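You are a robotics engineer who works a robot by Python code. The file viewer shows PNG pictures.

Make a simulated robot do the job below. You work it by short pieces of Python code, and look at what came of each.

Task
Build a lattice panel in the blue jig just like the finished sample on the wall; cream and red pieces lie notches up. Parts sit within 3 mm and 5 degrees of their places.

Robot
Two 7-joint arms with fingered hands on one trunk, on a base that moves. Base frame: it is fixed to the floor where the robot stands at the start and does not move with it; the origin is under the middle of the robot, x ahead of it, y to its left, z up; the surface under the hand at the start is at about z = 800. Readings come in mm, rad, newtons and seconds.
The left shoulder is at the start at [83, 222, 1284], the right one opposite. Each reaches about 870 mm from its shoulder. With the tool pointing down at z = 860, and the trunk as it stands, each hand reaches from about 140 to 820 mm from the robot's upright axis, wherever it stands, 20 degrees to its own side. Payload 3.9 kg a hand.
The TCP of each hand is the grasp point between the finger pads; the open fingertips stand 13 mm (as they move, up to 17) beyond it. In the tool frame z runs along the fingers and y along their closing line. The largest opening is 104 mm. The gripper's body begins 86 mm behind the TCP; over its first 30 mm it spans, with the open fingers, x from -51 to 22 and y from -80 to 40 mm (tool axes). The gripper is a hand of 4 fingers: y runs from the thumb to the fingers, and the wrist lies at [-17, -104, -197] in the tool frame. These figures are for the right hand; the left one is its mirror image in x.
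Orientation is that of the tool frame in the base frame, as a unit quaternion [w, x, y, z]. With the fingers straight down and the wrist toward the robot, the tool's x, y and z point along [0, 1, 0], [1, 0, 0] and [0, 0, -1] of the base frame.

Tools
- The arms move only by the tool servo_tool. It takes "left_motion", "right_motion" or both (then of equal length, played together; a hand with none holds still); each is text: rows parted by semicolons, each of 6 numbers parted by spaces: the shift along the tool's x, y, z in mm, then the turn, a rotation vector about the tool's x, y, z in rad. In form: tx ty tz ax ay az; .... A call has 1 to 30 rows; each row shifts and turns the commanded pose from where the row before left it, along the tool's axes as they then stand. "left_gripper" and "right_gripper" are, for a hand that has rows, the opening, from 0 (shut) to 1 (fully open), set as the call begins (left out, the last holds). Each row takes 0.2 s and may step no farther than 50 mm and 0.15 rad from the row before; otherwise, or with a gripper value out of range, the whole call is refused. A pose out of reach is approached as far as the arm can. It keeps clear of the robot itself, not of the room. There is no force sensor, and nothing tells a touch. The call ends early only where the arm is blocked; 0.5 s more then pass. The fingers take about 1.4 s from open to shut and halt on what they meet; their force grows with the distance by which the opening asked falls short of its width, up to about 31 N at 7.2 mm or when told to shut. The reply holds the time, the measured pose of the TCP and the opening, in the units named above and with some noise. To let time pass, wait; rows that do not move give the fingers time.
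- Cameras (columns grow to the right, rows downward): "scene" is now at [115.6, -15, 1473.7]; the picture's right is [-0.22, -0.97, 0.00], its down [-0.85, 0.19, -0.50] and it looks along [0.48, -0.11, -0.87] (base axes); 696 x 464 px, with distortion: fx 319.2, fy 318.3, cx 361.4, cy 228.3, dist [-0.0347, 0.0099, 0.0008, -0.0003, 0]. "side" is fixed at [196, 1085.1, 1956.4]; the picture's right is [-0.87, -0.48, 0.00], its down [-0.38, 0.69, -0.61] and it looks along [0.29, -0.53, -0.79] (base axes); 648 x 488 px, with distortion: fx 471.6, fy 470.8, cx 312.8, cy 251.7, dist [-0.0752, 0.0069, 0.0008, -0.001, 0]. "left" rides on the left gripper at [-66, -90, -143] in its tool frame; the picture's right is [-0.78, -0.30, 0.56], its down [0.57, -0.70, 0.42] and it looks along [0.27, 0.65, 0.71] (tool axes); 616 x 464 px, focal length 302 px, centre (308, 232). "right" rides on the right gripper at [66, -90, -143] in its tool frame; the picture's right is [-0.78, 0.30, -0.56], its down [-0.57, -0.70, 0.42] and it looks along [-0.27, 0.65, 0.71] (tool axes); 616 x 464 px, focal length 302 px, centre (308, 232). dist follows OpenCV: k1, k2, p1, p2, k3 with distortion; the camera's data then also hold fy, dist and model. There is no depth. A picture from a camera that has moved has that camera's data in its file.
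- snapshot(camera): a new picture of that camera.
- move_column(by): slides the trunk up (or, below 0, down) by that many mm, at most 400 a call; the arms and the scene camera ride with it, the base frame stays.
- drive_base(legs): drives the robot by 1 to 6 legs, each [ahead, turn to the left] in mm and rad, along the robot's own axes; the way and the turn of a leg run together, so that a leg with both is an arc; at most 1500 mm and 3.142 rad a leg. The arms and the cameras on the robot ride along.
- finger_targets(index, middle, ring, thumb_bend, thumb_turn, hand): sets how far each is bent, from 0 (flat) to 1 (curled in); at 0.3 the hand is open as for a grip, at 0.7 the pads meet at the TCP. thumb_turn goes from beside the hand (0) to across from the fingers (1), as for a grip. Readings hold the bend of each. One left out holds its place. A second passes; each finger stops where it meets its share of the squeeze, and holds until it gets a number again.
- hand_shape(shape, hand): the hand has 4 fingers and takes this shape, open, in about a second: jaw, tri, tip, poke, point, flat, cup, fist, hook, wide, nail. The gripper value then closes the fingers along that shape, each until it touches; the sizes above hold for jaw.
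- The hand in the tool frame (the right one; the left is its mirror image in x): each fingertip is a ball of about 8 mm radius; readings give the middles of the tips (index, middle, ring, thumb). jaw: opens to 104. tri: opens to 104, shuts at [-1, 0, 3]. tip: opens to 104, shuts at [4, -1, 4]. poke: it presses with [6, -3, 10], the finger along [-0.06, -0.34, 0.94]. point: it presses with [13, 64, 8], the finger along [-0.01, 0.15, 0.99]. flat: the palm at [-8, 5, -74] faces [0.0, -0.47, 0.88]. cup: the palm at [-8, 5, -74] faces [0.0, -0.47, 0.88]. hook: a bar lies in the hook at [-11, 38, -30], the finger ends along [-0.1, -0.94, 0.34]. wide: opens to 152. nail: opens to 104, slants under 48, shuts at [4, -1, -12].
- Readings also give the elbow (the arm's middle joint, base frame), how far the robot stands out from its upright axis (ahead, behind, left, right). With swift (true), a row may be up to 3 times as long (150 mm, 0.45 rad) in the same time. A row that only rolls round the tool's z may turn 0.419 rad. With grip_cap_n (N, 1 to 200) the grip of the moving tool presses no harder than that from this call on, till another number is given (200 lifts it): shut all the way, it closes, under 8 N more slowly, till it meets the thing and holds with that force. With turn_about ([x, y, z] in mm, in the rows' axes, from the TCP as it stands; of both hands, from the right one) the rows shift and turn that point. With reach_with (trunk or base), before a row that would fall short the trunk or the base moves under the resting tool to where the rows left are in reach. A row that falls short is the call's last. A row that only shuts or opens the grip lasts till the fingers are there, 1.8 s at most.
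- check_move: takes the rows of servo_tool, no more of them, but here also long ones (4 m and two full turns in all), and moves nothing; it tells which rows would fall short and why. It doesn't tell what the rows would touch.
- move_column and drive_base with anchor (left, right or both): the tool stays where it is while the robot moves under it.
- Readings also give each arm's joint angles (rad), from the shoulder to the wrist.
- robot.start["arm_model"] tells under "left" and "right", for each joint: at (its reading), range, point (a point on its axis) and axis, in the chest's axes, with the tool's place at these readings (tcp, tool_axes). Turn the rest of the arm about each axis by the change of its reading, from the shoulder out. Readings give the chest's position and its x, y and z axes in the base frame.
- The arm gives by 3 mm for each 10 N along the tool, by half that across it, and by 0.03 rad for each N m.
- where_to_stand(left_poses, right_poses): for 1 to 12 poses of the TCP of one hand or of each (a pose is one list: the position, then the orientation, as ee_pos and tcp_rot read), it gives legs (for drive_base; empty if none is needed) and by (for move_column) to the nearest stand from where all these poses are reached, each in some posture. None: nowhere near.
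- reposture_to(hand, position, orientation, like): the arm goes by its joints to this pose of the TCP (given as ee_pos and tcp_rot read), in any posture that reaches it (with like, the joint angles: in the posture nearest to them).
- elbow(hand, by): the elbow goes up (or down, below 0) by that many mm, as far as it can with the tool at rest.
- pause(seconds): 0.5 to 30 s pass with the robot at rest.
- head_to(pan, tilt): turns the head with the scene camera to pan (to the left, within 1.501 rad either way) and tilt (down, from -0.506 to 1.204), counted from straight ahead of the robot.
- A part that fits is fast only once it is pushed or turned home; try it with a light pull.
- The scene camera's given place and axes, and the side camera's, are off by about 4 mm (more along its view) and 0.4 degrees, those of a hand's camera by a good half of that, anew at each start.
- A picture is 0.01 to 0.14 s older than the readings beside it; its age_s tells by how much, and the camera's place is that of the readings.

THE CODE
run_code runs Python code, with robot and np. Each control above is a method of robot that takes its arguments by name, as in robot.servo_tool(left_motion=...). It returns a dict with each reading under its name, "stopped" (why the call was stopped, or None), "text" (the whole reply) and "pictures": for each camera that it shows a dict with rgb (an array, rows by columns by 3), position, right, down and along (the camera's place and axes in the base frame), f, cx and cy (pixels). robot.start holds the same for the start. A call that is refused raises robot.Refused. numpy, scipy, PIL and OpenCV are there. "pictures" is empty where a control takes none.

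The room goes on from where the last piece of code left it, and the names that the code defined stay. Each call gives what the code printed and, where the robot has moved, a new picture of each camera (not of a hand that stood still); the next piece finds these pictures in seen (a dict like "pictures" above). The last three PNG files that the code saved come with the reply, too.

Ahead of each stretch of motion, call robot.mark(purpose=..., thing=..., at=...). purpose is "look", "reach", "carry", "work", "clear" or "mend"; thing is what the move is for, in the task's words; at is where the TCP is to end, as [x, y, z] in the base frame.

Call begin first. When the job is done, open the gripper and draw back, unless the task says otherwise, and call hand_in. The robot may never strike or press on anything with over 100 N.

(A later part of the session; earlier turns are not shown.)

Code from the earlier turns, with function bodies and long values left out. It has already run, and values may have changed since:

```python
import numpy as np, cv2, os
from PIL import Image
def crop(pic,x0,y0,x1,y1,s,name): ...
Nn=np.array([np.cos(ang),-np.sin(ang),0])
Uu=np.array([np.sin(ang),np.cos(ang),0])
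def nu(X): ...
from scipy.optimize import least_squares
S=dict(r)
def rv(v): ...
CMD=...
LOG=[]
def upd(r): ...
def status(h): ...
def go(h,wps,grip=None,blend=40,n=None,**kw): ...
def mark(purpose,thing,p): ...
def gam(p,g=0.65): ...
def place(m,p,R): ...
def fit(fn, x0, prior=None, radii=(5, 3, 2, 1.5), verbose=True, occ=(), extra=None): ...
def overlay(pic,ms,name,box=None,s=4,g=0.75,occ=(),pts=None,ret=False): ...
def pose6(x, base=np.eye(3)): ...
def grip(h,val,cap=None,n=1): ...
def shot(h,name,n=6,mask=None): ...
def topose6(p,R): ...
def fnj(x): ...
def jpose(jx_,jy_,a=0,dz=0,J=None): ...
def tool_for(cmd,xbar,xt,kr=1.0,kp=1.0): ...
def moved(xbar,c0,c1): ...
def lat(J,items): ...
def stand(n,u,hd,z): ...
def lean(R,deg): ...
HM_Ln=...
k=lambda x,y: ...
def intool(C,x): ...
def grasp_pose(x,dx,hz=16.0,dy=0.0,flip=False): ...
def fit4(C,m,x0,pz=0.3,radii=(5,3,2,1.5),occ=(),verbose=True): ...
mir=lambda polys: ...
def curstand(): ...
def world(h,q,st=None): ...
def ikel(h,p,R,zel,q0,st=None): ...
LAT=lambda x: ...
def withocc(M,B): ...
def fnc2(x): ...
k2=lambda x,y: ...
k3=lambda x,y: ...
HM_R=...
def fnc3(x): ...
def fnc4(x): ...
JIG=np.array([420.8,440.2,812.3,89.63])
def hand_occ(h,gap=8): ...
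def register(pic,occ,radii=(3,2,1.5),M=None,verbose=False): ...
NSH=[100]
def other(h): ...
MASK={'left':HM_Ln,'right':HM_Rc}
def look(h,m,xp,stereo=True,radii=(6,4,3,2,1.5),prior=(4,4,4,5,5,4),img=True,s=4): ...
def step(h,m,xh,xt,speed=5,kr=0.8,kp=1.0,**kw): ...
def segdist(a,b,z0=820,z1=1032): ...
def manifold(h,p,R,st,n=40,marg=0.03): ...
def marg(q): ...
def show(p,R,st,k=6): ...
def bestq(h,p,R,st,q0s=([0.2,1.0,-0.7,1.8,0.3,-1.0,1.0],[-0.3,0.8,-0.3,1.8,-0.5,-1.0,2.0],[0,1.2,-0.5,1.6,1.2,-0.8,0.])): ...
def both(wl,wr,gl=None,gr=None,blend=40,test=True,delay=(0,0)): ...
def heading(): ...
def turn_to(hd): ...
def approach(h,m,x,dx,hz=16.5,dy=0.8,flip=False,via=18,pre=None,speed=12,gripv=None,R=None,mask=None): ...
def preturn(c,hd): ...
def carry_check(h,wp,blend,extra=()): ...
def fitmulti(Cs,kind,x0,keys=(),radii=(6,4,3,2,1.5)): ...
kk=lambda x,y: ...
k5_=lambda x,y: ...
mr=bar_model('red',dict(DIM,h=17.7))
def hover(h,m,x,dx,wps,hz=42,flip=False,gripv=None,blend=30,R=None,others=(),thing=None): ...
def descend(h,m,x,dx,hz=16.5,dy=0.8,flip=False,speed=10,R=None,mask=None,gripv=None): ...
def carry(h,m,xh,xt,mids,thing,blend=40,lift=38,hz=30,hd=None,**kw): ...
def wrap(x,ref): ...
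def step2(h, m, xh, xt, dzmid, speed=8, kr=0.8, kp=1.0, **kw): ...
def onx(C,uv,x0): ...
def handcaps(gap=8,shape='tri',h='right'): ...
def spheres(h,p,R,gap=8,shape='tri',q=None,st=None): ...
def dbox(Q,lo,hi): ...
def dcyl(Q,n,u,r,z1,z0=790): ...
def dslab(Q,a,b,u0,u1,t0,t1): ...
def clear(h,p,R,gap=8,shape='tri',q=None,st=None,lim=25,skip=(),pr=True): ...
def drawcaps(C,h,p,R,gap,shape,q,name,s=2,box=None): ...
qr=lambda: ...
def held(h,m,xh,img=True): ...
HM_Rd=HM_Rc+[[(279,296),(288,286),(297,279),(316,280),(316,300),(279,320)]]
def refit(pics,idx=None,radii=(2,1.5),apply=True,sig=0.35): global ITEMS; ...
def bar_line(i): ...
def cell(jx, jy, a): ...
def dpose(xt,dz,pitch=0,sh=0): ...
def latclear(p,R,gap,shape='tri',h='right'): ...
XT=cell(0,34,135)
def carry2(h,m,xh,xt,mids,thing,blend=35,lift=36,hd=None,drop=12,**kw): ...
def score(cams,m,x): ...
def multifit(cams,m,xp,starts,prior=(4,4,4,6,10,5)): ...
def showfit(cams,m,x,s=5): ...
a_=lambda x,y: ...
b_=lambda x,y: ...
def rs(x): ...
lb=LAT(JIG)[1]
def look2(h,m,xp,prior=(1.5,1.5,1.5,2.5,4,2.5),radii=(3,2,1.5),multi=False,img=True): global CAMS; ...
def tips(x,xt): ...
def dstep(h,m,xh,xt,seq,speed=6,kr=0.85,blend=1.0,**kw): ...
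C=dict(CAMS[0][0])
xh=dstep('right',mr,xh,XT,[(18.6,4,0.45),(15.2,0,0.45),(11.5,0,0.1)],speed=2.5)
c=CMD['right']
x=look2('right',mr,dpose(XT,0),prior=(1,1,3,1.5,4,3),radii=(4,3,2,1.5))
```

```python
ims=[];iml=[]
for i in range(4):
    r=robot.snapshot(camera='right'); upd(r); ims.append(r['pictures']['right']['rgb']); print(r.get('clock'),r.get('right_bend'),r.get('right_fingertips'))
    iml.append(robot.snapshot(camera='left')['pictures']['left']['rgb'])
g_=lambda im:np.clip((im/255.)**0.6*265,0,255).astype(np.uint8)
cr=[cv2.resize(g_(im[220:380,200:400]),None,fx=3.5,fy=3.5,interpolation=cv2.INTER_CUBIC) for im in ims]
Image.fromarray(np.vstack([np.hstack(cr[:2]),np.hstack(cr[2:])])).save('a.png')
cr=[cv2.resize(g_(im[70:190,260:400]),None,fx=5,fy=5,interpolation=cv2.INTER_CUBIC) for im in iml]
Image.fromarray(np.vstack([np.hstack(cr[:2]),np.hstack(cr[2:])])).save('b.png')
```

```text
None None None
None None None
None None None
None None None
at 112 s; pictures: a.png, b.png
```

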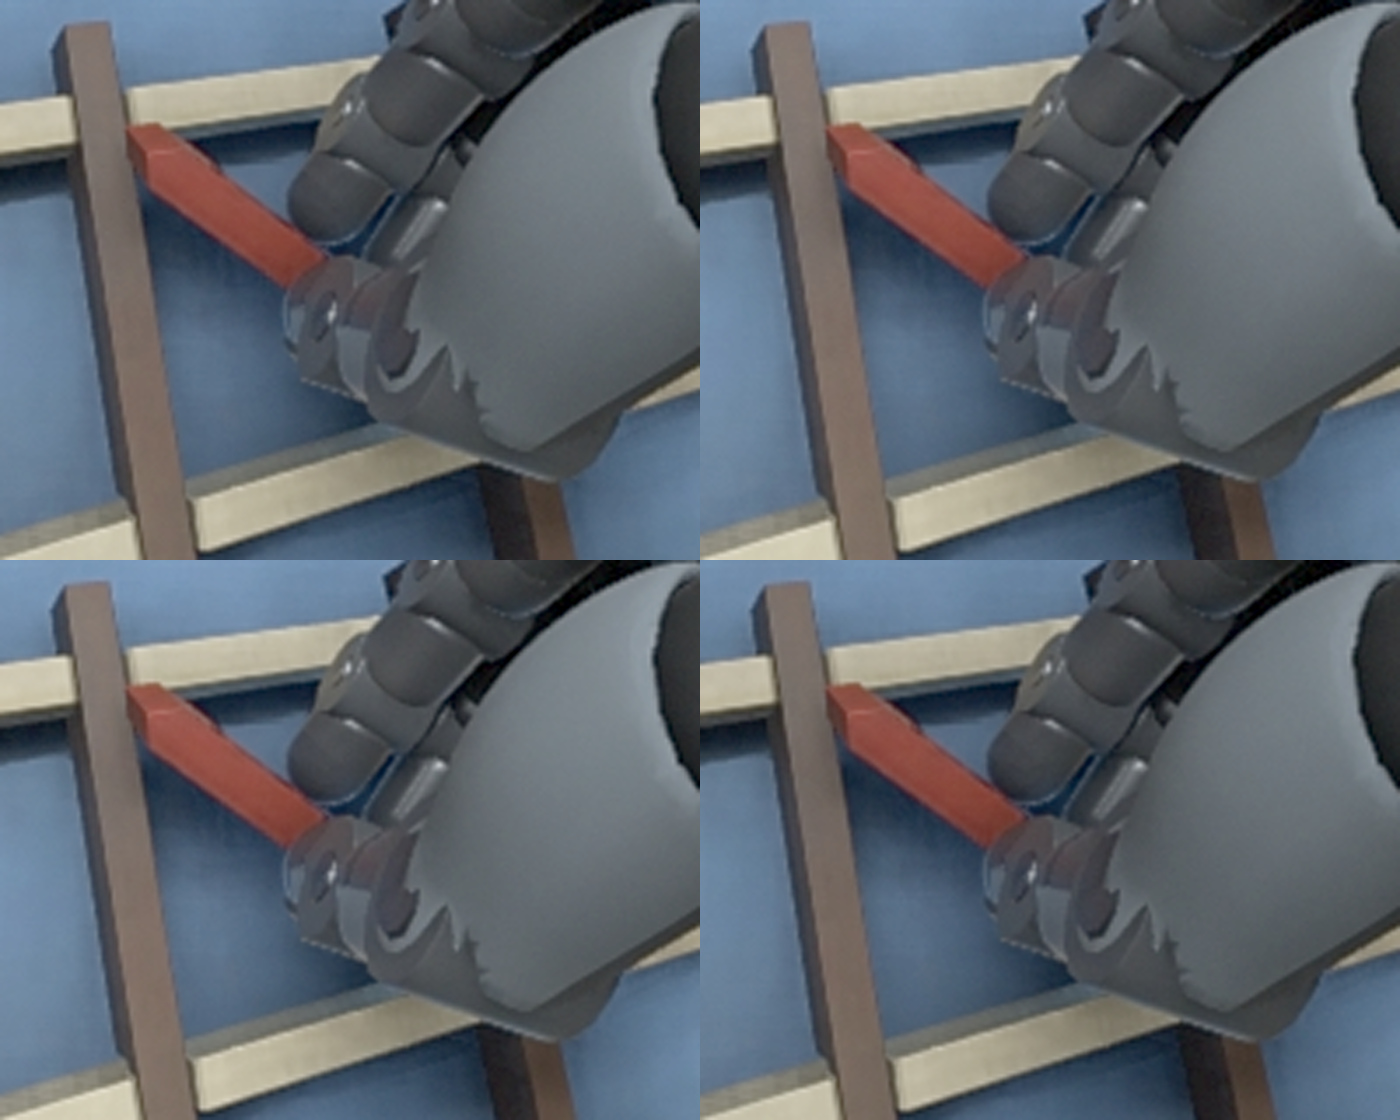

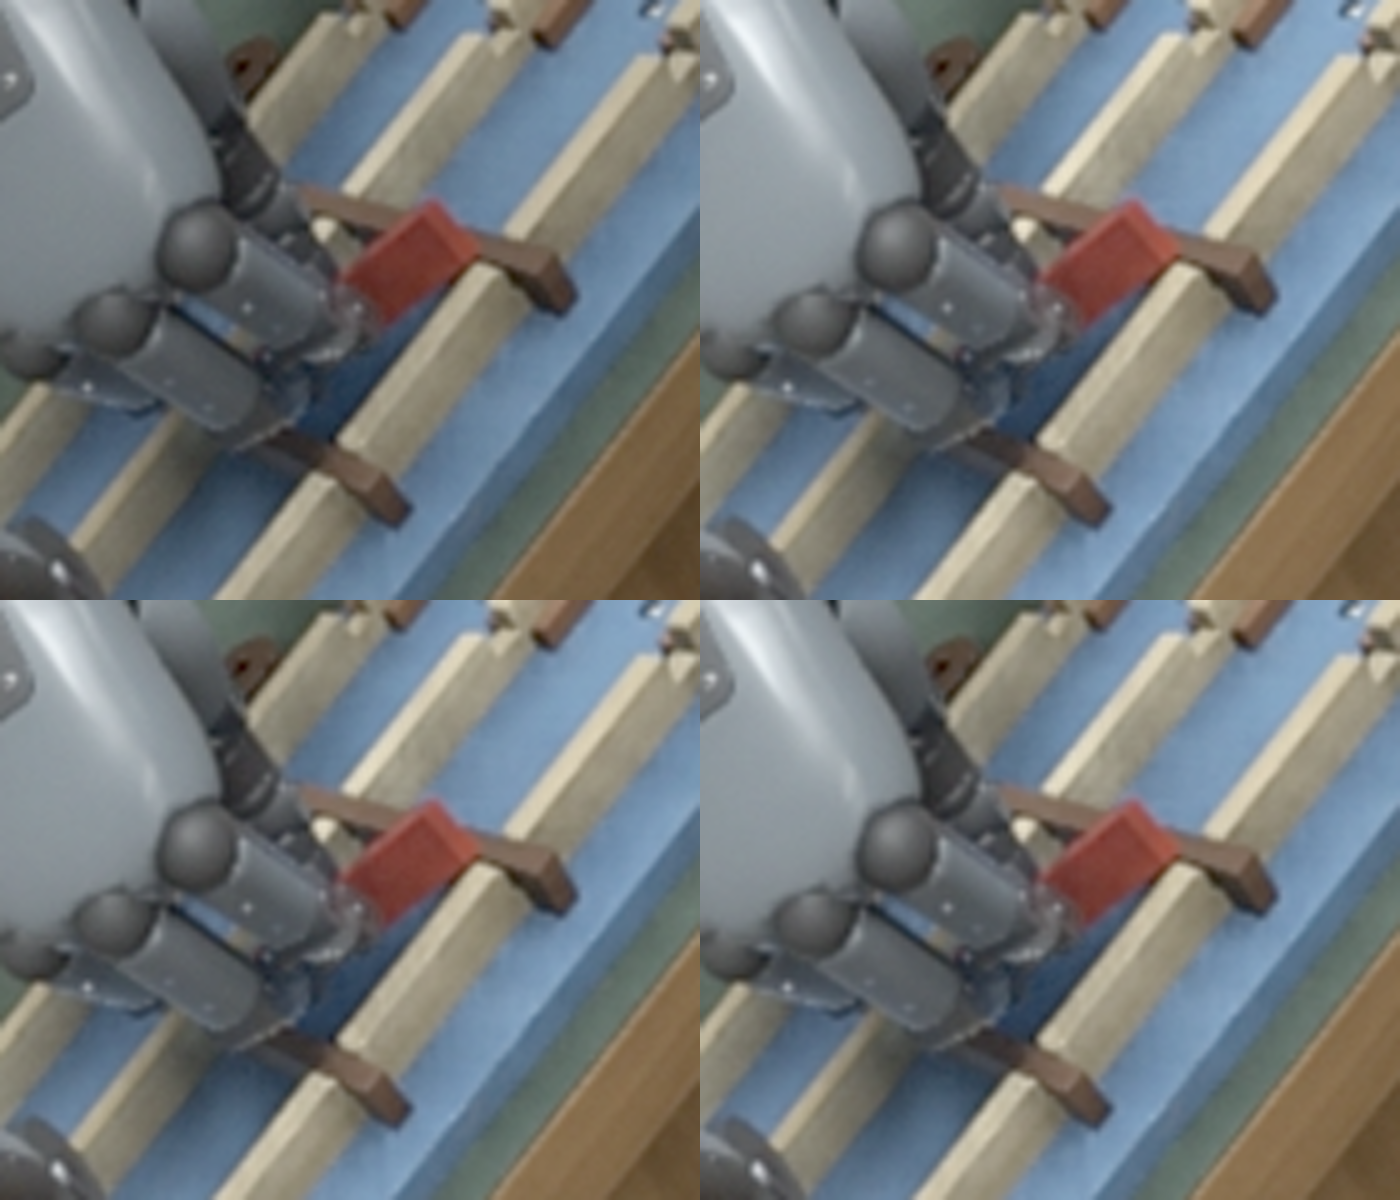

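```python
r=upd(robot.pause(seconds=0.5)); status('right'); print(S['right_bend'])
NSH[0]+=1; A=shot('right','r%d'%NSH[0],mask=HM_Rd); B=shot('left','l%d'%NSH[0],mask=HM_Ln)
crop(gam(A,0.5),225,243,315,318,12,'a.png'); crop(gam(B,0.5),305,95,375,150,16,'b.png')
```

```text
right t 112.2 nu [383.  444.9 840.8] yaw 138.64 err [0.  1.  0.9] rot [ 0.33  0.32 -0.01] gap 15.0 stopped None
   tips [[6.1, 5.0, 3.6], [-11.4, 4.2, 4.0], [-29.5, -5.5, -63.8], [-4.0, -22.8, 2.3]] q [1.19, 0.257, -1.37, 0.958, 1.623, -1.04, -0.791] elbow [ 402.   105.7 1180.5] chest [0.4, -1.0, 1277.4]
[0.71, 0.71, 1.0, 0.6, 1.0]
at 112 s; pictures: scene, right, side, a.png, b.png
```

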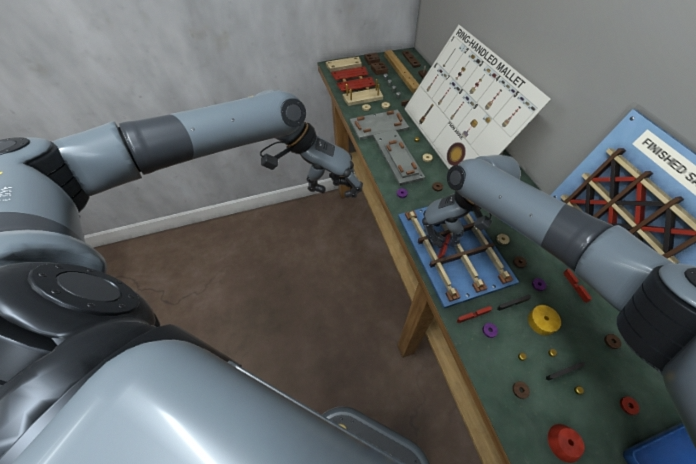

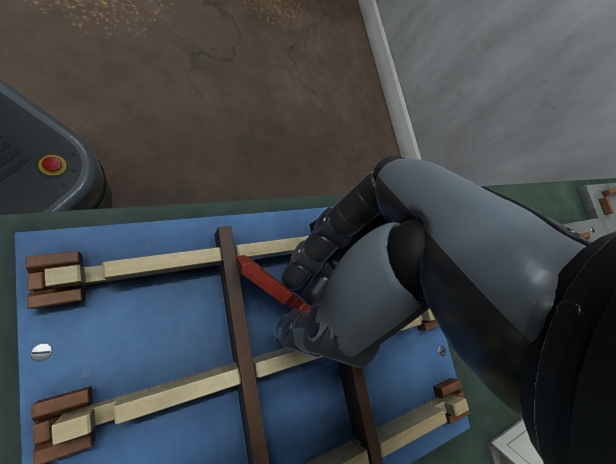

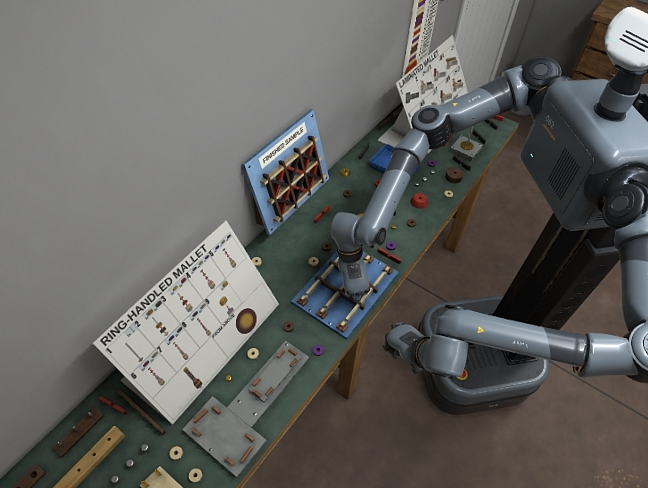

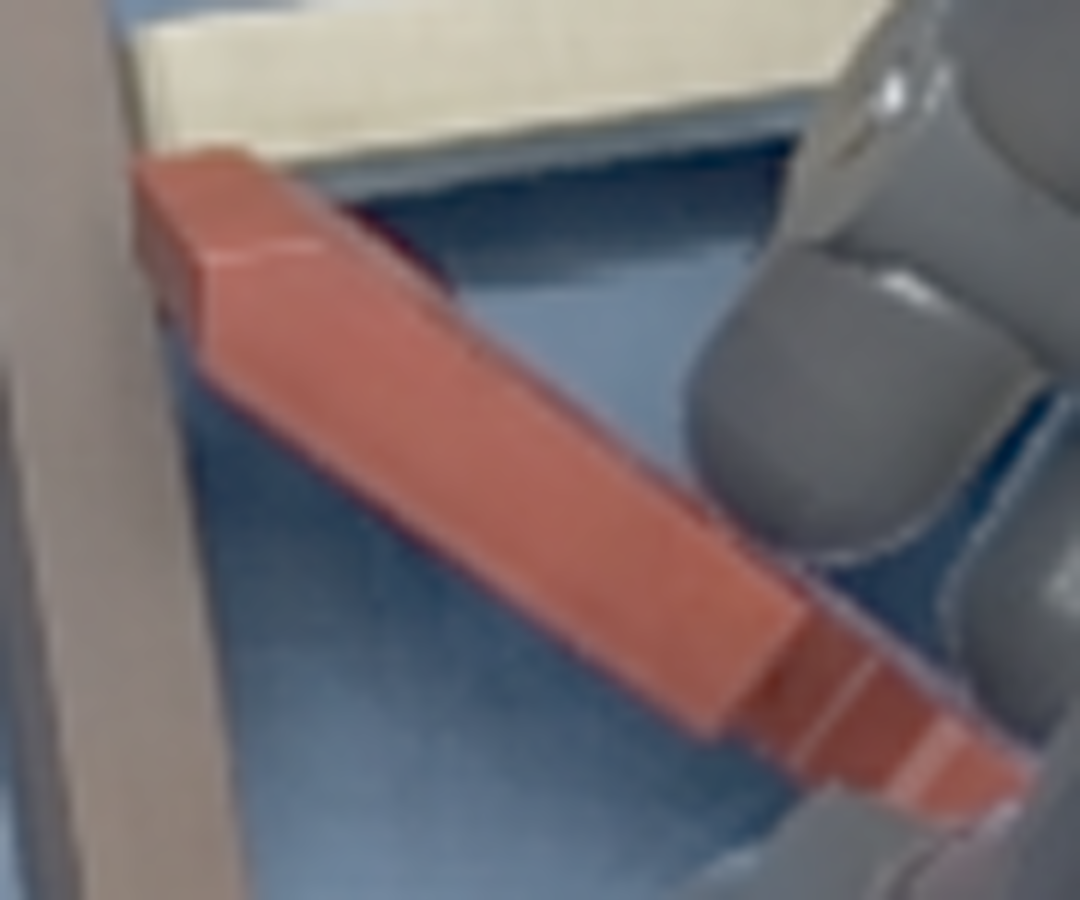

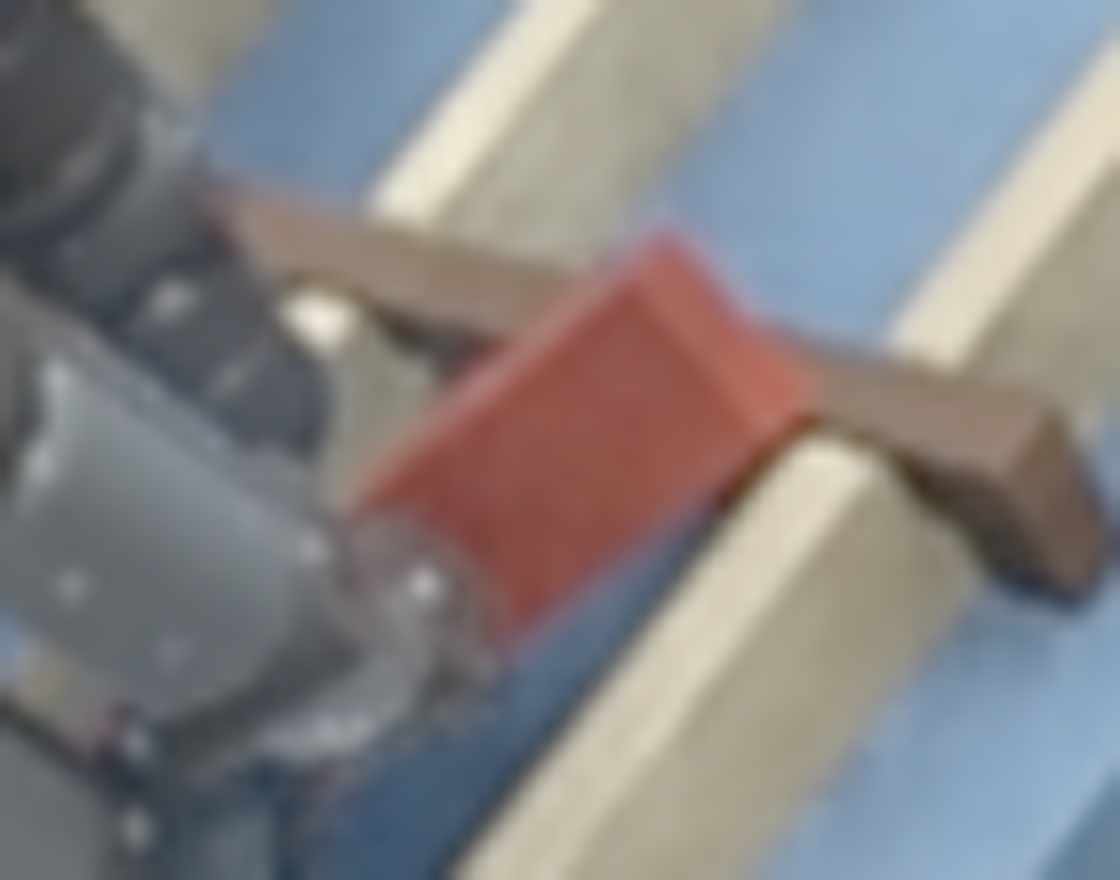

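```python
A=shot('right','r%d'%NSH[0],mask=[[(616,262),(496,185),(406,153),(336,185),(280,262),(282,282),(296,291),(303,290),(308,303),(312,305),(305,312),(292,306),(274,320),(276,345),(330,365),(370,372),(436,325),(546,464),(616,464)]])
hb=place(mr,*pose6(dpose(XT,12)))[1]; ho=hand_occ('right')
cams=[(register(A,hb)[0],[]),(register(B,hb+ho)[0],ho)]; CA,CB=cams[0][0],cams[1][0]
a_=lambda x,y:(225+x/12,243+y/12); b_=lambda x,y:(305+x/16,95+y/16)
obs=[(CA,(41.75,0,17.7),a_(203,262)),(CA,(37.75,4,17.7),a_(203,365)),(CA,(37.75,-4,17.7),a_(325,245)),(CA,(5.3,4,17.6),a_(712,738)),(CA,(5.3,-4,17.6),a_(812,612)),(CA,(41.75,0,0),a_(135,158)),(CA,(37.75,-4,0),a_(243,147)),(CB,(41.75,0,17.7),b_(672,230)),(CB,(41.75,0,0),b_(822,385)),(CB,(37.75,-4,17.7),b_(630,285)),(CB,(37.75,-4,0),b_(765,440))]
s=least_squares(rs,dpose(XT,12)); print(np.round(s.x,2),np.round(s.fun,1))
xs=fit(lambda x:[(C,withocc(place(mr,*pose6(x)),oc+lb)) for C,oc in cams],s.x,prior=(1,1,1,2,3,2),radii=(2,1.5))
showfit(cams,mr,xs); tips(xs,XT); print(np.round(intool(CA,xs)[0],1),np.round(intool(CA,xs)[1].T,3))
```

```text
reg right [ 0.1 -0.7 -0.7] [ 0.08  0.01 -0.07]
 reg left [ 0.9 -0.3  0.5] [-0.02  0.    0.03]
[383.25 438.9  822.24 227.47 -20.23 -14.9 ] [-0.2 -0.3  0.6  1.1  0.1 -0.5  0.2  0.7  0.6  0.3 -0.8 -0.3 -0.2 -0.7
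  0.2 -0.2 -0.   0.6 -0.1 -0.3  0.7  0.5]
fit n [116, 32] rms 0.78 x [383.45, 438.78, 822.79, 227.31, -19.76, -14.47] sd [0.17, 0.11, 0.22, 0.16, 0.21, 0.45]
overlay box (200, 219, 374, 374) scale 5.0
overlay box (268, 73, 391, 190) scale 7.0
  tip +1: out 2.49 side -0.01 height 20.9;  tip -1: out -5.22 side -3.52 height 0.1;  roll -19.8
[ 2.7  1.  17.9] [[ 0.981 -0.042 -0.189]
 [ 0.077 -0.811  0.58 ]
 [-0.177 -0.584 -0.792]]
at 112 s; pictures: a.png, b.png
```

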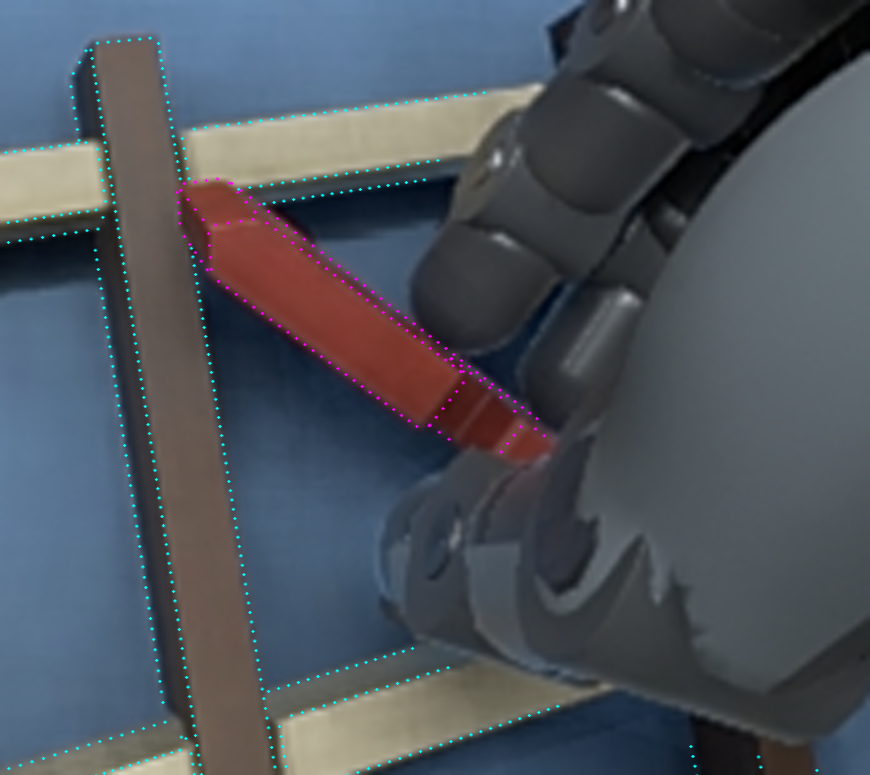

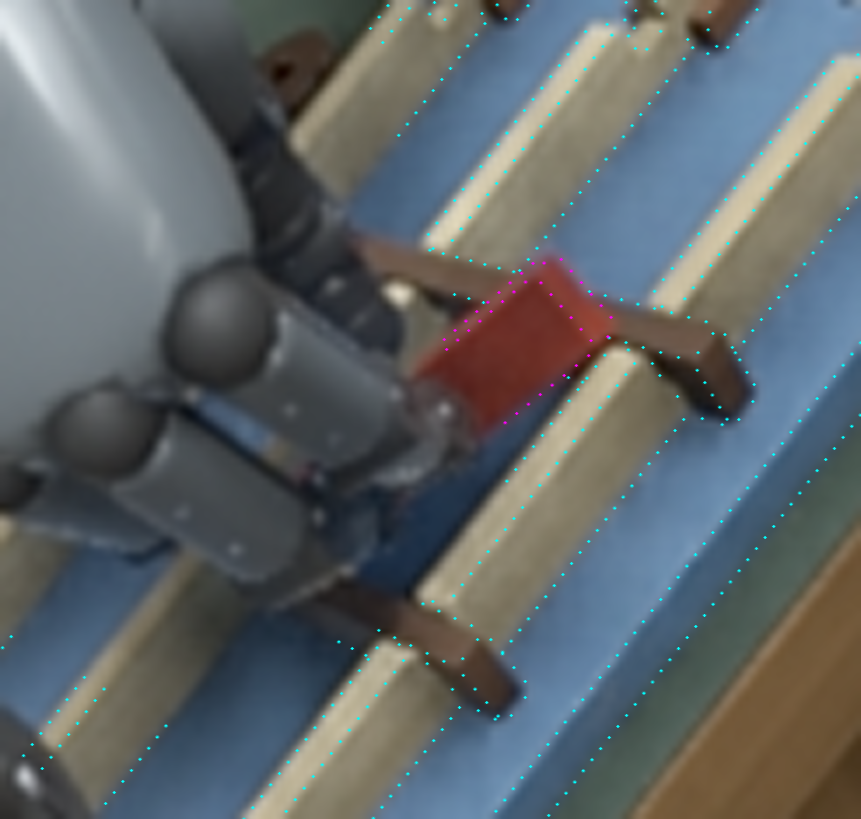

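```python
last=None
for s in LOG:
    k=(s.get('left_shape'),str(s.get('left_fingertips')))
    if k!=last and s.get('left_shape') in('nail','tip'): print(round(s['clock'],1),s.get('left_shape'),s['left_finger_gap'],s['left_fingertips'],s['left_bend'])
    last=k
p,R=pose6(xs)
for dx in(-14,14):
  for hz in(17,):
    g=grasp_pose(xs,dx-4,hz,0)
    print(dx,hz,[latclear(*g,gap,'tip') for gap in(4,16,22)],nu(g[0])); show(g[0],g[1],curstand(),k=2)
```

```text
21.9 nail 33.7 [[-9.2, 21.0, -12.1], [11.0, -2.9, -46.8], [29.9, -7.6, -54.2], [-0.5, -27.7, -12.9]] [0.71, 0.93, 0.95, 0.44, 1.0]
23.4 nail 30.9 [[-9.1, 21.3, -12.5], [11.0, -2.9, -46.8], [29.9, -7.6, -54.2], [-1.3, -23.7, -13.0]] [0.7, 0.93, 0.95, 0.5, 1.0]
24.9 nail 16.1 [[-8.2, 12.4, -13.6], [11.1, -3.1, -50.1], [30.6, -6.8, -57.6], [0.1, -17.8, -14.3]] [0.74, 0.95, 0.98, 0.5, 1.0]
25.9 nail 14.1 [[-8.3, 11.8, -12.6], [11.5, -2.1, -56.1], [30.0, -4.5, -62.7], [-0.1, -16.7, -14.0]] [0.74, 1.0, 1.0, 0.5, 1.0]
42.0 nail 12.2 [[-8.3, 11.8, -12.6], [11.5, -2.1, -56.1], [30.0, -4.5, -62.7], [-0.3, -17.5, -13.0]] [0.74, 1.0, 1.0, 0.5, 1.0]
44.4 nail 11.1 [[-8.4, 12.1, -11.2], [11.5, -2.1, -56.1], [30.0, -4.5, -62.7], [-0.3, -17.5, -13.0]] [0.74, 1.0, 1.0, 0.5, 1.0]
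46.0 nail 42.6 [[-10.2, 27.2, -11.7], [10.8, -3.6, -45.8], [30.1, -6.9, -54.5], [0.4, -29.5, -13.0]] [0.63, 0.93, 0.95, 0.42, 1.0]
49.3 nail 42.6 [[-10.2, 27.2, -11.7], [11.6, -3.2, -47.3], [30.1, -6.9, -54.5], [0.4, -29.5, -13.0]] [0.63, 0.93, 0.95, 0.42, 1.0]
-14 17 [{'index': 9.6, 'middle': 24.4, 'thumb': -3.0}, {'index': 6.3, 'middle': 24.4, 'thumb': -7.0}, {'index': 4.9, 'middle': 24.4, 'thumb': -9.0}] [402.2 450.6 833.8]
  none
14 17 [{'index': 10.3, 'middle': 32.7, 'thumb': 2.8}, {'index': 8.9, 'middle': 32.7, 'thumb': -1.9}, {'index': 8.5, 'middle': 32.7, 'thumb': -4.2}] [383.8 430.7 840.8]
   [ 0.94  0.24 -0.79  0.69  1.9  -1.22 -1.32] m 0.64 elbow [ 396.1   72.2 1128.2] rod 424
   [ 1.07  0.21 -1.82  0.31 -0.07  1.2   1.33] m 0.28 elbow [ 385.5   87.5 1133.5] rod 440
at 112 s; pictures: none, as the robot has not moved
```

```python
def handcaps(gap=8,shape='tri',h='right'):
    e=max(gap/2-1.0,0)
    ch=lambda nm,P,r:[(nm,np.array(P[i],float),np.array(P[i+1],float),r[i],r[i+1]) for i in range(len(P)-1)]
    c=ch('index',[(7.2,8.3+e,4.3),(8,14.5+.85*e,-9),(9.5,23+.57*e,-33),(13,31,-79)],[8,8.5,9.5,12])
    if shape=='tri': c+=ch('middle',[(-11,8.5+e,4.5),(-11,20.5+.8*e,-7),(-11,37+.5*e,-28.5),(-11,34.5,-79)],[8,8.5,9.5,12])
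    else: c+=ch('middle',[(-11,-3,-50),(-11,-2,-36),(-11,22,-30),(-11,34.5,-79)],[8,8.5,9.5,12])
    c+=ch('ring',[(-30,-6,-58),(-31,-6,-42),(-33,18,-37),(-37,31,-82)],[8,8.5,9.5,12])
    c+=ch('thumb',[(0,-10-e,2.4),(0,-21-.8*e,-17.6),(0,-35-.5*e,-46),(2,-33,-96)],[9,10.5,14,20])
    for x in(-33,-14,5): c+=ch('palm',[(x,25,-88),(x*.7-4,-58,-130)],[16,21])
    c+=ch('wrist',[(-15,-55,-138),(-17,-104,-197)],[32,42])
    c+=ch('cam',[(20,-85,-165),(68,-95,-150)],[10,21])
    if h=='left': c=[(n_,a*[-1,1,1],b*[-1,1,1],r0,r1) for n_,a,b,r0,r1 in c]
    return c
PC=np.array([3.6,-0.8,3.4]); SKEW=19.0
def tipgrasp(x,dx,hb=12.0,roll=None,pitch=None,leanx=0,leany=0,skew=None,dy=0):
    # pinch centre at (dx,0,hb) of the piece; roll/pitch: those the tool follows (default: the piece's own)
    x=np.array(x,float); p,R=pose6(x); c=p+R@[dx,dy,hb]
    x2=x.copy(); x2[4]=x[4] if roll is None else roll; x2[5]=x[5] if pitch is None else pitch
    Rt=pose6(x2)[1]@np.diag([1,-1,-1.])@rv([np.radians(leanx),0,0])@rv([0,np.radians(leany),0])@rv([0,0,np.radians(SKEW if skew is None else skew)])
    return c-Rt@PC,Rt
for dx in(-14,14):
    for ro,pi in((0,0),(-8,-7),(-8,-14),(-14,-7)):
        g=tipgrasp(xs,dx,12,ro,pi); print(dx,ro,pi,[latclear(*g,gap,'tip') for gap in(4,16,22)])
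print('final')
for dx in(-14,14):
    for dz in(9,6,3,0):
        g=tipgrasp(dpose(XT,dz),dx,12); print(dx,dz,[latclear(*g,gap,'tip') for gap in(4,12,16)])
for a in(45,135):
    for jx,jy in((0,-34),(0,34),(-68,-34)):
        g=tipgrasp(jpose(jx,jy,a,5),-14); print(a,jx,jy); show(*g,curstand(),k=1)
```

```text
-14 0 0 [{'index': 5.7, 'middle': 23.8, 'thumb': 3.0}, {'index': 1.4, 'middle': 23.8, 'thumb': 0.1}, {'index': -0.7, 'middle': 23.8, 'thumb': -1.3}]
-14 -8 -7 [{'index': 6.4, 'middle': 23.0, 'thumb': 1.2}, {'index': 1.9, 'middle': 23.0, 'thumb': -1.3}, {'index': -0.7, 'middle': 23.0, 'thumb': -2.4}]
-14 -8 -14 [{'index': 5.7, 'middle': 19.7, 'thumb': 0.8}, {'index': 1.8, 'middle': 19.7, 'thumb': -1.4}, {'index': -0.9, 'middle': 19.7, 'thumb': -2.5}]
-14 -14 -7 [{'index': 7.2, 'middle': 24.0, 'thumb': 0.2}, {'index': 2.2, 'middle': 24.0, 'thumb': -2.5}, {'index': -0.1, 'middle': 24.0, 'thumb': -3.8}]
14 0 0 [{'index': 7.1, 'middle': 33.6, 'thumb': 4.5}, {'index': 4.5, 'middle': 33.6, 'thumb': 0.7}, {'index': 3.2, 'middle': 33.6, 'thumb': -0.5}]
14 -8 -7 [{'index': 7.8, 'middle': 32.9, 'thumb': 3.6}, {'index': 5.7, 'middle': 32.9, 'thumb': -1.0}, {'index': 4.8, 'middle': 32.9, 'thumb': -2.7}]
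14 -8 -14 [{'index': 7.8, 'middle': 28.8, 'thumb': 3.5}, {'index': 5.6, 'middle': 28.8, 'thumb': -0.8}, {'index': 4.6, 'middle': 28.8, 'thumb': -2.4}]
14 -14 -7 [{'index': 8.5, 'middle': 34.8, 'thumb': 3.0}, {'index': 7.0, 'middle': 34.8, 'thumb': -2.1}, {'index': 6.4, 'middle': 34.8, 'thumb': -4.4}]
final
-14 9 [{'index': 5.0, 'middle': 26.9, 'thumb': 4.1}, {'index': 1.4, 'middle': 26.9, 'thumb': 2.4}, {'index': -0.3, 'middle': 26.9, 'thumb': 1.6}]
-14 6 [{'index': 3.5, 'middle': 23.9, 'thumb': 3.5}, {'index': 0.8, 'middle': 23.9, 'thumb': 1.7}, {'index': -0.6, 'middle': 23.9, 'thumb': 0.8}]
-14 3 [{'index': 2.4, 'middle': 20.9, 'thumb': 2.3}, {'index': -0.8, 'middle': 20.9, 'thumb': 0.8}, {'index': -2.3, 'middle': 20.9, 'thumb': 0.1}]
-14 0 [{'index': 1.5, 'middle': 17.9, 'thumb': 1.5}, {'index': -1.3, 'middle': 17.9, 'thumb': -0.2}, {'index': -3.0, 'middle': 17.9, 'thumb': -1.0}]
14 9 [{'index': 4.6, 'middle': 29.2, 'thumb': 4.4}, {'index': 2.9, 'middle': 29.2, 'thumb': 1.0}, {'index': 2.0, 'middle': 29.2, 'thumb': -0.6}]
14 6 [{'index': 4.0, 'middle': 26.4, 'thumb': 2.7}, {'index': 2.5, 'middle': 26.4, 'thumb': 0.2}, {'index': 1.8, 'middle': 26.4, 'thumb': -1.6}]
14 3 [{'index': 2.9, 'middle': 23.7, 'thumb': 1.1}, {'index': 1.3, 'middle': 23.7, 'thumb': -1.8}, {'index': 0.5, 'middle': 23.7, 'thumb': -3.0}]
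14 0 [{'index': 2.5, 'middle': 20.9, 'thumb': 0.2}, {'index': 0.9, 'middle': 20.9, 'thumb': -3.1}, {'index': 0.1, 'middle': 20.9, 'thumb': -4.7}]
45 0 -34
   [ 1.15  0.47 -1.7   1.35  0.58 -1.13  1.92] m 0.87 elbow [ 442.7   56.2 1179.2] rod 425
45 0 34
   [ 1.2   0.4  -1.76  1.45  0.59 -1.24  2.06] m 0.77 elbow [ 430.9   75.8 1184. ] rod 444
45 -68 -34
   [ 1.06  0.68 -1.67  1.64  0.44 -1.21  1.97] m 0.80 elbow [ 472.2   -4.4 1177.4] rod 373
135 0 -34
   [ 1.2   0.46 -1.51  0.99  1.95 -0.61 -0.76] m 0.86 elbow [ 443.5   66.2 1195.9] rod 440
135 0 34
   [ 1.08  0.5  -1.42  1.27  1.49 -0.59 -0.36] m 0.90 elbow [ 447.1   42.6 1170.8] rod 410
135 -68 -34
   [ 0.88  0.68 -1.17  1.39  1.47 -0.73 -0.56] m 1.08 elbow [ 465.4  -29.2 1148.1] rod 338
at 112 s; pictures: none, as the robot has not moved
```

```python
def pieceboxes(m,x): return place(m,*pose6(x))[1]
def boxclear(B,p,R,gap,shape='tip',h='right'):
    Q,r,N=spheres(h,p,R,gap,shape); X=Q[:,:1]*Nn+Q[:,1:2]*Uu+Q[:,2:]*np.array([0,0,1.]); best={}
    for c,Rb,s in B:
        d=dbox((X-c)@Rb,-np.array(s),np.array(s))-r
        for nm in('index','middle','thumb'): best[nm]=min(best.get(nm,99),round(float(d[N==nm].min()),1))
    return best
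g=tipgrasp(xs,14,12.5,-8,-10,dy=-1.2)
print(latclear(*g,17,'tip'),[boxclear(pieceboxes(mr,xs),g[0]+[0,0,z],g[1],17) for z in(0,4,8,12)])
c=CMD['right']; hv=(g[0]+[0,0,22],g[1])
mark('mend','red piece',g[0])
go('right',[(c[0]+[0,0,12],c[1],8),(hv[0],hv[1],15)],blend=8)
upd(robot.hand_shape(shape='tip',hand='right')); status('right')
```

```text
{'index': 5.6, 'middle': 31.7, 'thumb': -0.1} [{'index': 5.6, 'middle': 23.0, 'thumb': 2.3}, {'index': 6.9, 'middle': 26.9, 'thumb': 1.3}, {'index': 8.2, 'middle': 30.8, 'thumb': 1.7}, {'index': 9.6, 'middle': 34.6, 'thumb': 3.4}]
right t 114.1 nu [380.9 433.2 862.6] yaw 117.39 err [-1.2  1.8 -0.1] rot [0.31 0.42 0.25] gap 12.8 stopped None
   tips [[6.1, 5.0, 3.6], [-11.4, 4.2, 4.0], [-29.5, -5.5, -63.8], [-2.1, -20.8, 2.6]] q [1.011, 0.553, -1.22, 1.293, 1.759, -0.777, -0.578] elbow [ 454.5   23.4 1162.5] chest [-0.9, 1.2, 1276.1]
right t 115.0 nu [380.4 433.2 862.2] yaw 117.51 err [-1.6  1.8 -0.5] rot [0.21 0.4  0.37] gap 94.7 stopped None
   tips [[11.9, 56.3, 4.5], [-10.7, -3.3, -44.6], [-30.0, -5.9, -55.9], [-0.5, -56.2, 2.0]] q [1.011, 0.552, -1.22, 1.29, 1.759, -0.778, -0.579] elbow [ 453.2   23.  1161.4] chest [-0.8, 1.0, 1276.1]
at 115 s; pictures: scene, right, side
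```

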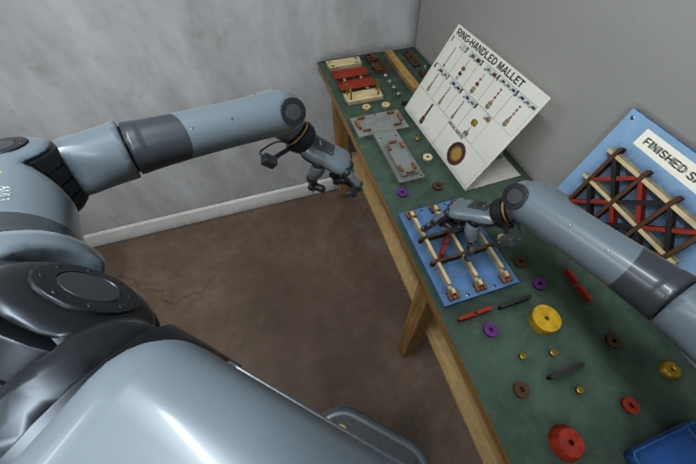

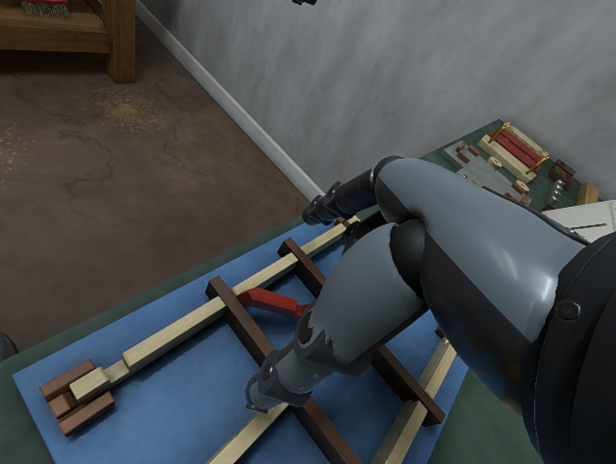

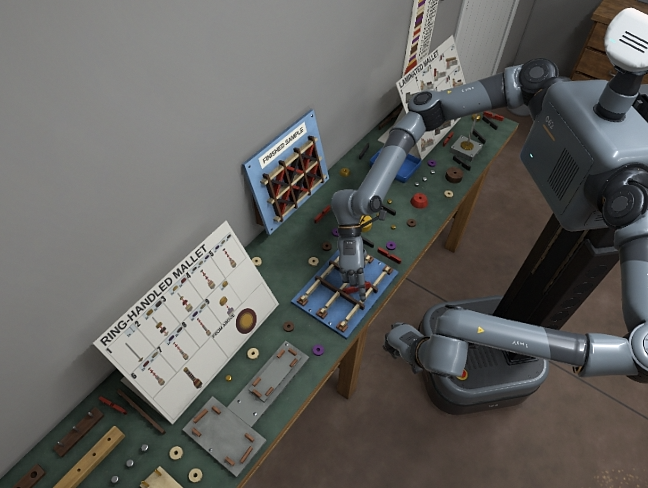

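```python
grip('right',0.18,8,n=2)
HM_T=[[(616,262),(496,185),(406,153),(336,185),(284,255),(286,275),(303,280),(318,262),(322,275),(312,300),(292,300),(274,315),(276,342),(314,352),(366,366),(436,325),(546,464),(616,464)]]
MASK['right']=HM_T
x=look2('right',mr,xs,prior=(1.5,1.5,1.5,3,4,3),radii=(4,3,2,1.5)); tips(x,XT); print(np.round(x-xs,2))
```

```text
right t 119.4 nu [380.4 433.2 862.1] yaw 117.51 err [-1.6  1.8 -0.6] rot [0.21 0.4  0.37] gap 15.3 stopped None
   tips [[8.7, 15.7, 4.7], [-10.4, -3.5, -45.6], [-29.8, -7.3, -54.4], [0.6, -18.9, 3.1]] q [1.011, 0.552, -1.22, 1.29, 1.759, -0.778, -0.579] elbow [ 453.2   23.  1161.4] chest [-0.8, 1.0, 1276.1]
 reg right [ 0.5 -0.9 -0.3] [-0.03  0.07 -0.06]
 reg left [ 1.1 -0.4  0.5] [-0.01 -0.01  0.03]
fit n [41, 43] rms 0.70 x [382.99, 439.6, 822.07, 228.1, -27.83, -15.23] sd [0.14, 0.14, 0.14, 0.28, 0.3, 0.31]
 in tool [-13.2   2.7  38.6] axis [ 0.944 -0.318 -0.086] up [-0.182 -0.285 -0.941] score 0.63
overlay box (201, 256, 382, 365) scale 5.0
overlay box (269, 73, 391, 191) scale 7.0
  tip +1: out 2.07 side -0.37 height 20.7;  tip -1: out -5.14 side -4.98 height -1.2;  roll -27.8
[-0.46  0.82 -0.72  0.79 -8.07 -0.76]
at 119 s; pictures: scene, right, side, a.png, b.png
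```

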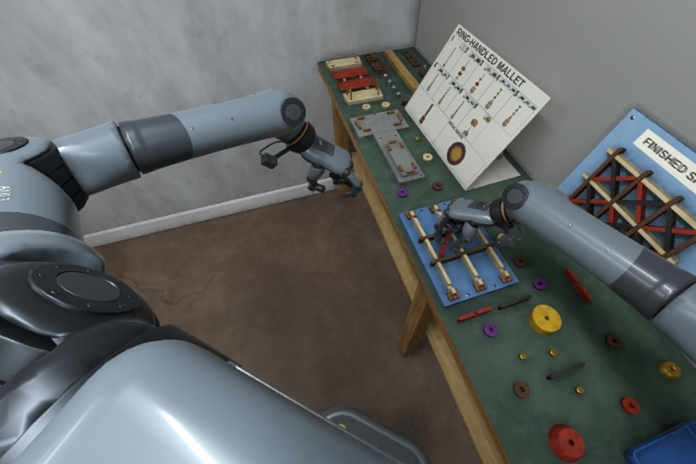

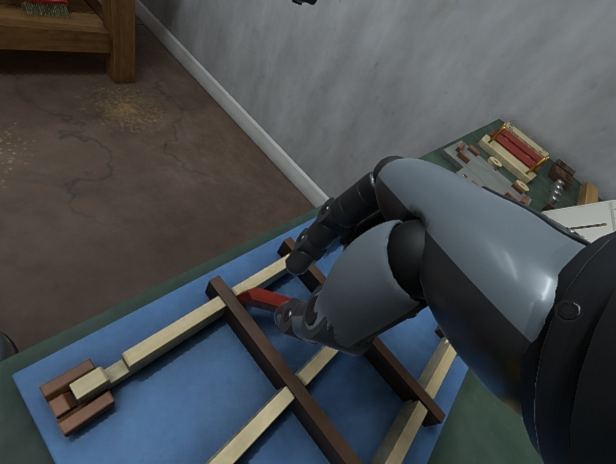

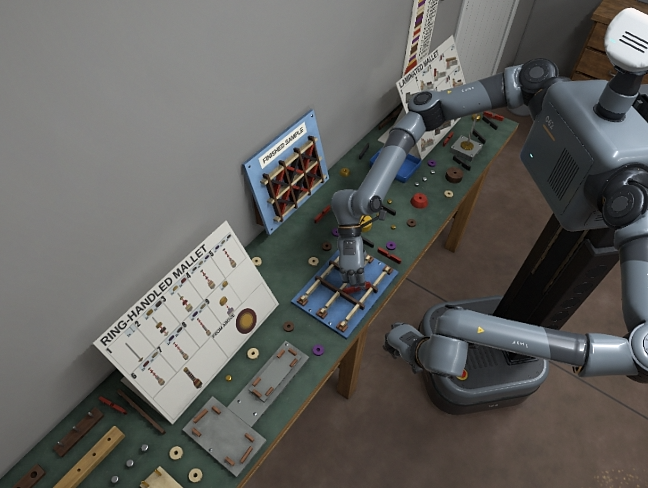

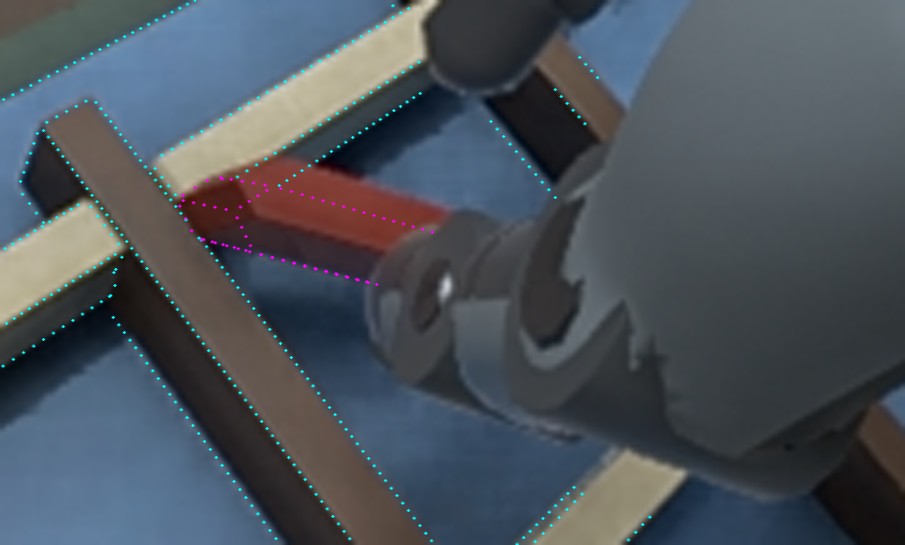

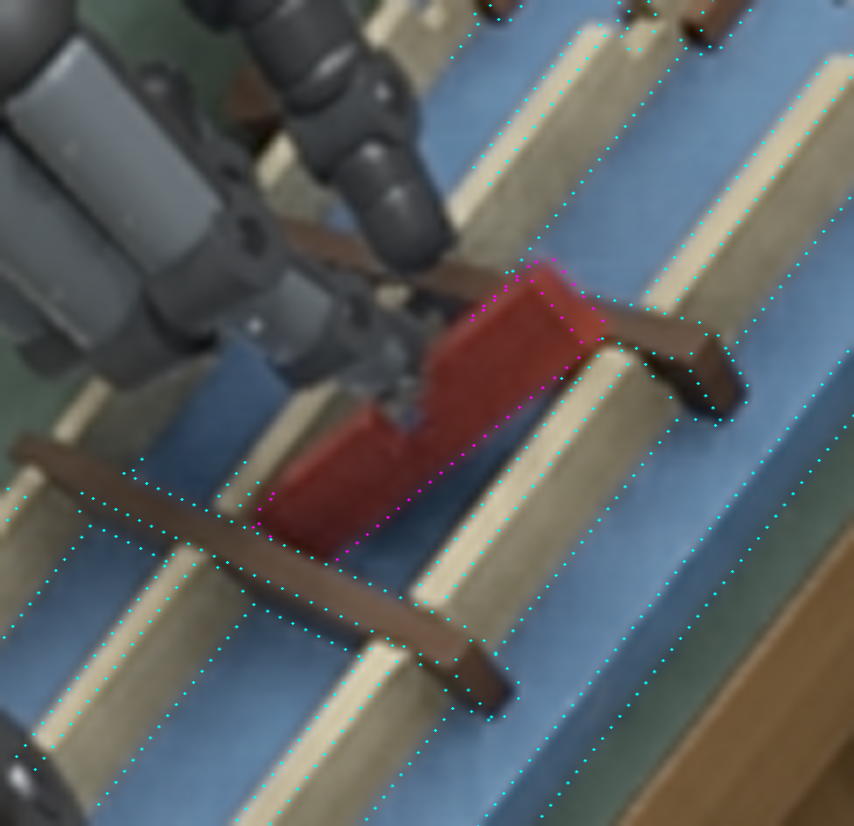

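```python
def multifit(cams,m,xp,starts,prior=(4,4,4,6,10,5),piv=13.5):
    lb=LAT(JIG)[1]; res=[]
    for dr,dyaw,dp in starts:
        p,R=pose6(xp); c=p+R@[0,0,piv]; R2=R@rv([0,0,np.radians(dyaw)])@rv([0,np.radians(dp),0])@rv([np.radians(dr),0,0]); x0=wrap(topose6(c-R2@[0,0,piv],R2),xp)
        x=fit(lambda x:[(C,withocc(place(m,*pose6(x)),oc+lb)) for C,oc in cams],x0,prior=prior,radii=(4,3,2,1.5),verbose=False)
        res.append((score([(C,oc+lb) for C,oc in cams],m,x),x))
    res.sort(key=lambda t:-(t[0][1]*t[0][0]**0.5))
    for s,x in res[:3]: print('  ',np.round(s,2),np.round(x,2))
    return res[0][1]
def sphere_occ(h,gap,shape):
    p,R=CMD[h]; o=[]
    for nm,a,b,r0,r1 in handcaps(gap,shape,h):
        d=b-a; L=np.linalg.norm(d); ez=d/L; ex=np.array([1.,0,0])-ez*ez[0]; ex/=np.linalg.norm(ex); Rb=np.c_[ex,np.cross(ez,ex),ez]; r=max(r0,r1)+1.5
        o.append((p+R@(a+b)/2,R@Rb,np.array([r,r,L/2+min(r0,r1)])))
    return o
cams=[CAMS[0],(CAMS[1][0],sphere_occ('right',16,'tip'))]
xs2=multifit(cams,mr,xs,[(r,y,0) for r in(0,5,10,15,20) for y in(0,-2)],prior=(2,2,2,3,6,3),piv=0)
showfit(cams,mr,xs2); tips(xs2,XT)
```

```text
[ 0.73 98.23] [383.28 439.32 822.81 227.64 -13.85 -13.6 ]
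   [ 0.73 98.2 ] [383.3  439.31 822.8  227.6  -13.83 -13.59]
   [ 0.73 98.12] [383.28 439.32 822.8  227.65 -13.83 -13.61]
overlay box (200, 251, 384, 361) scale 5.0
overlay box (267, 75, 391, 190) scale 7.0
  tip +1: out 2.37 side -0.28 height 20.3;  tip -1: out -4.81 side -4.27 height 0.7;  roll -13.8
at 119 s; pictures: a.png, b.png
```

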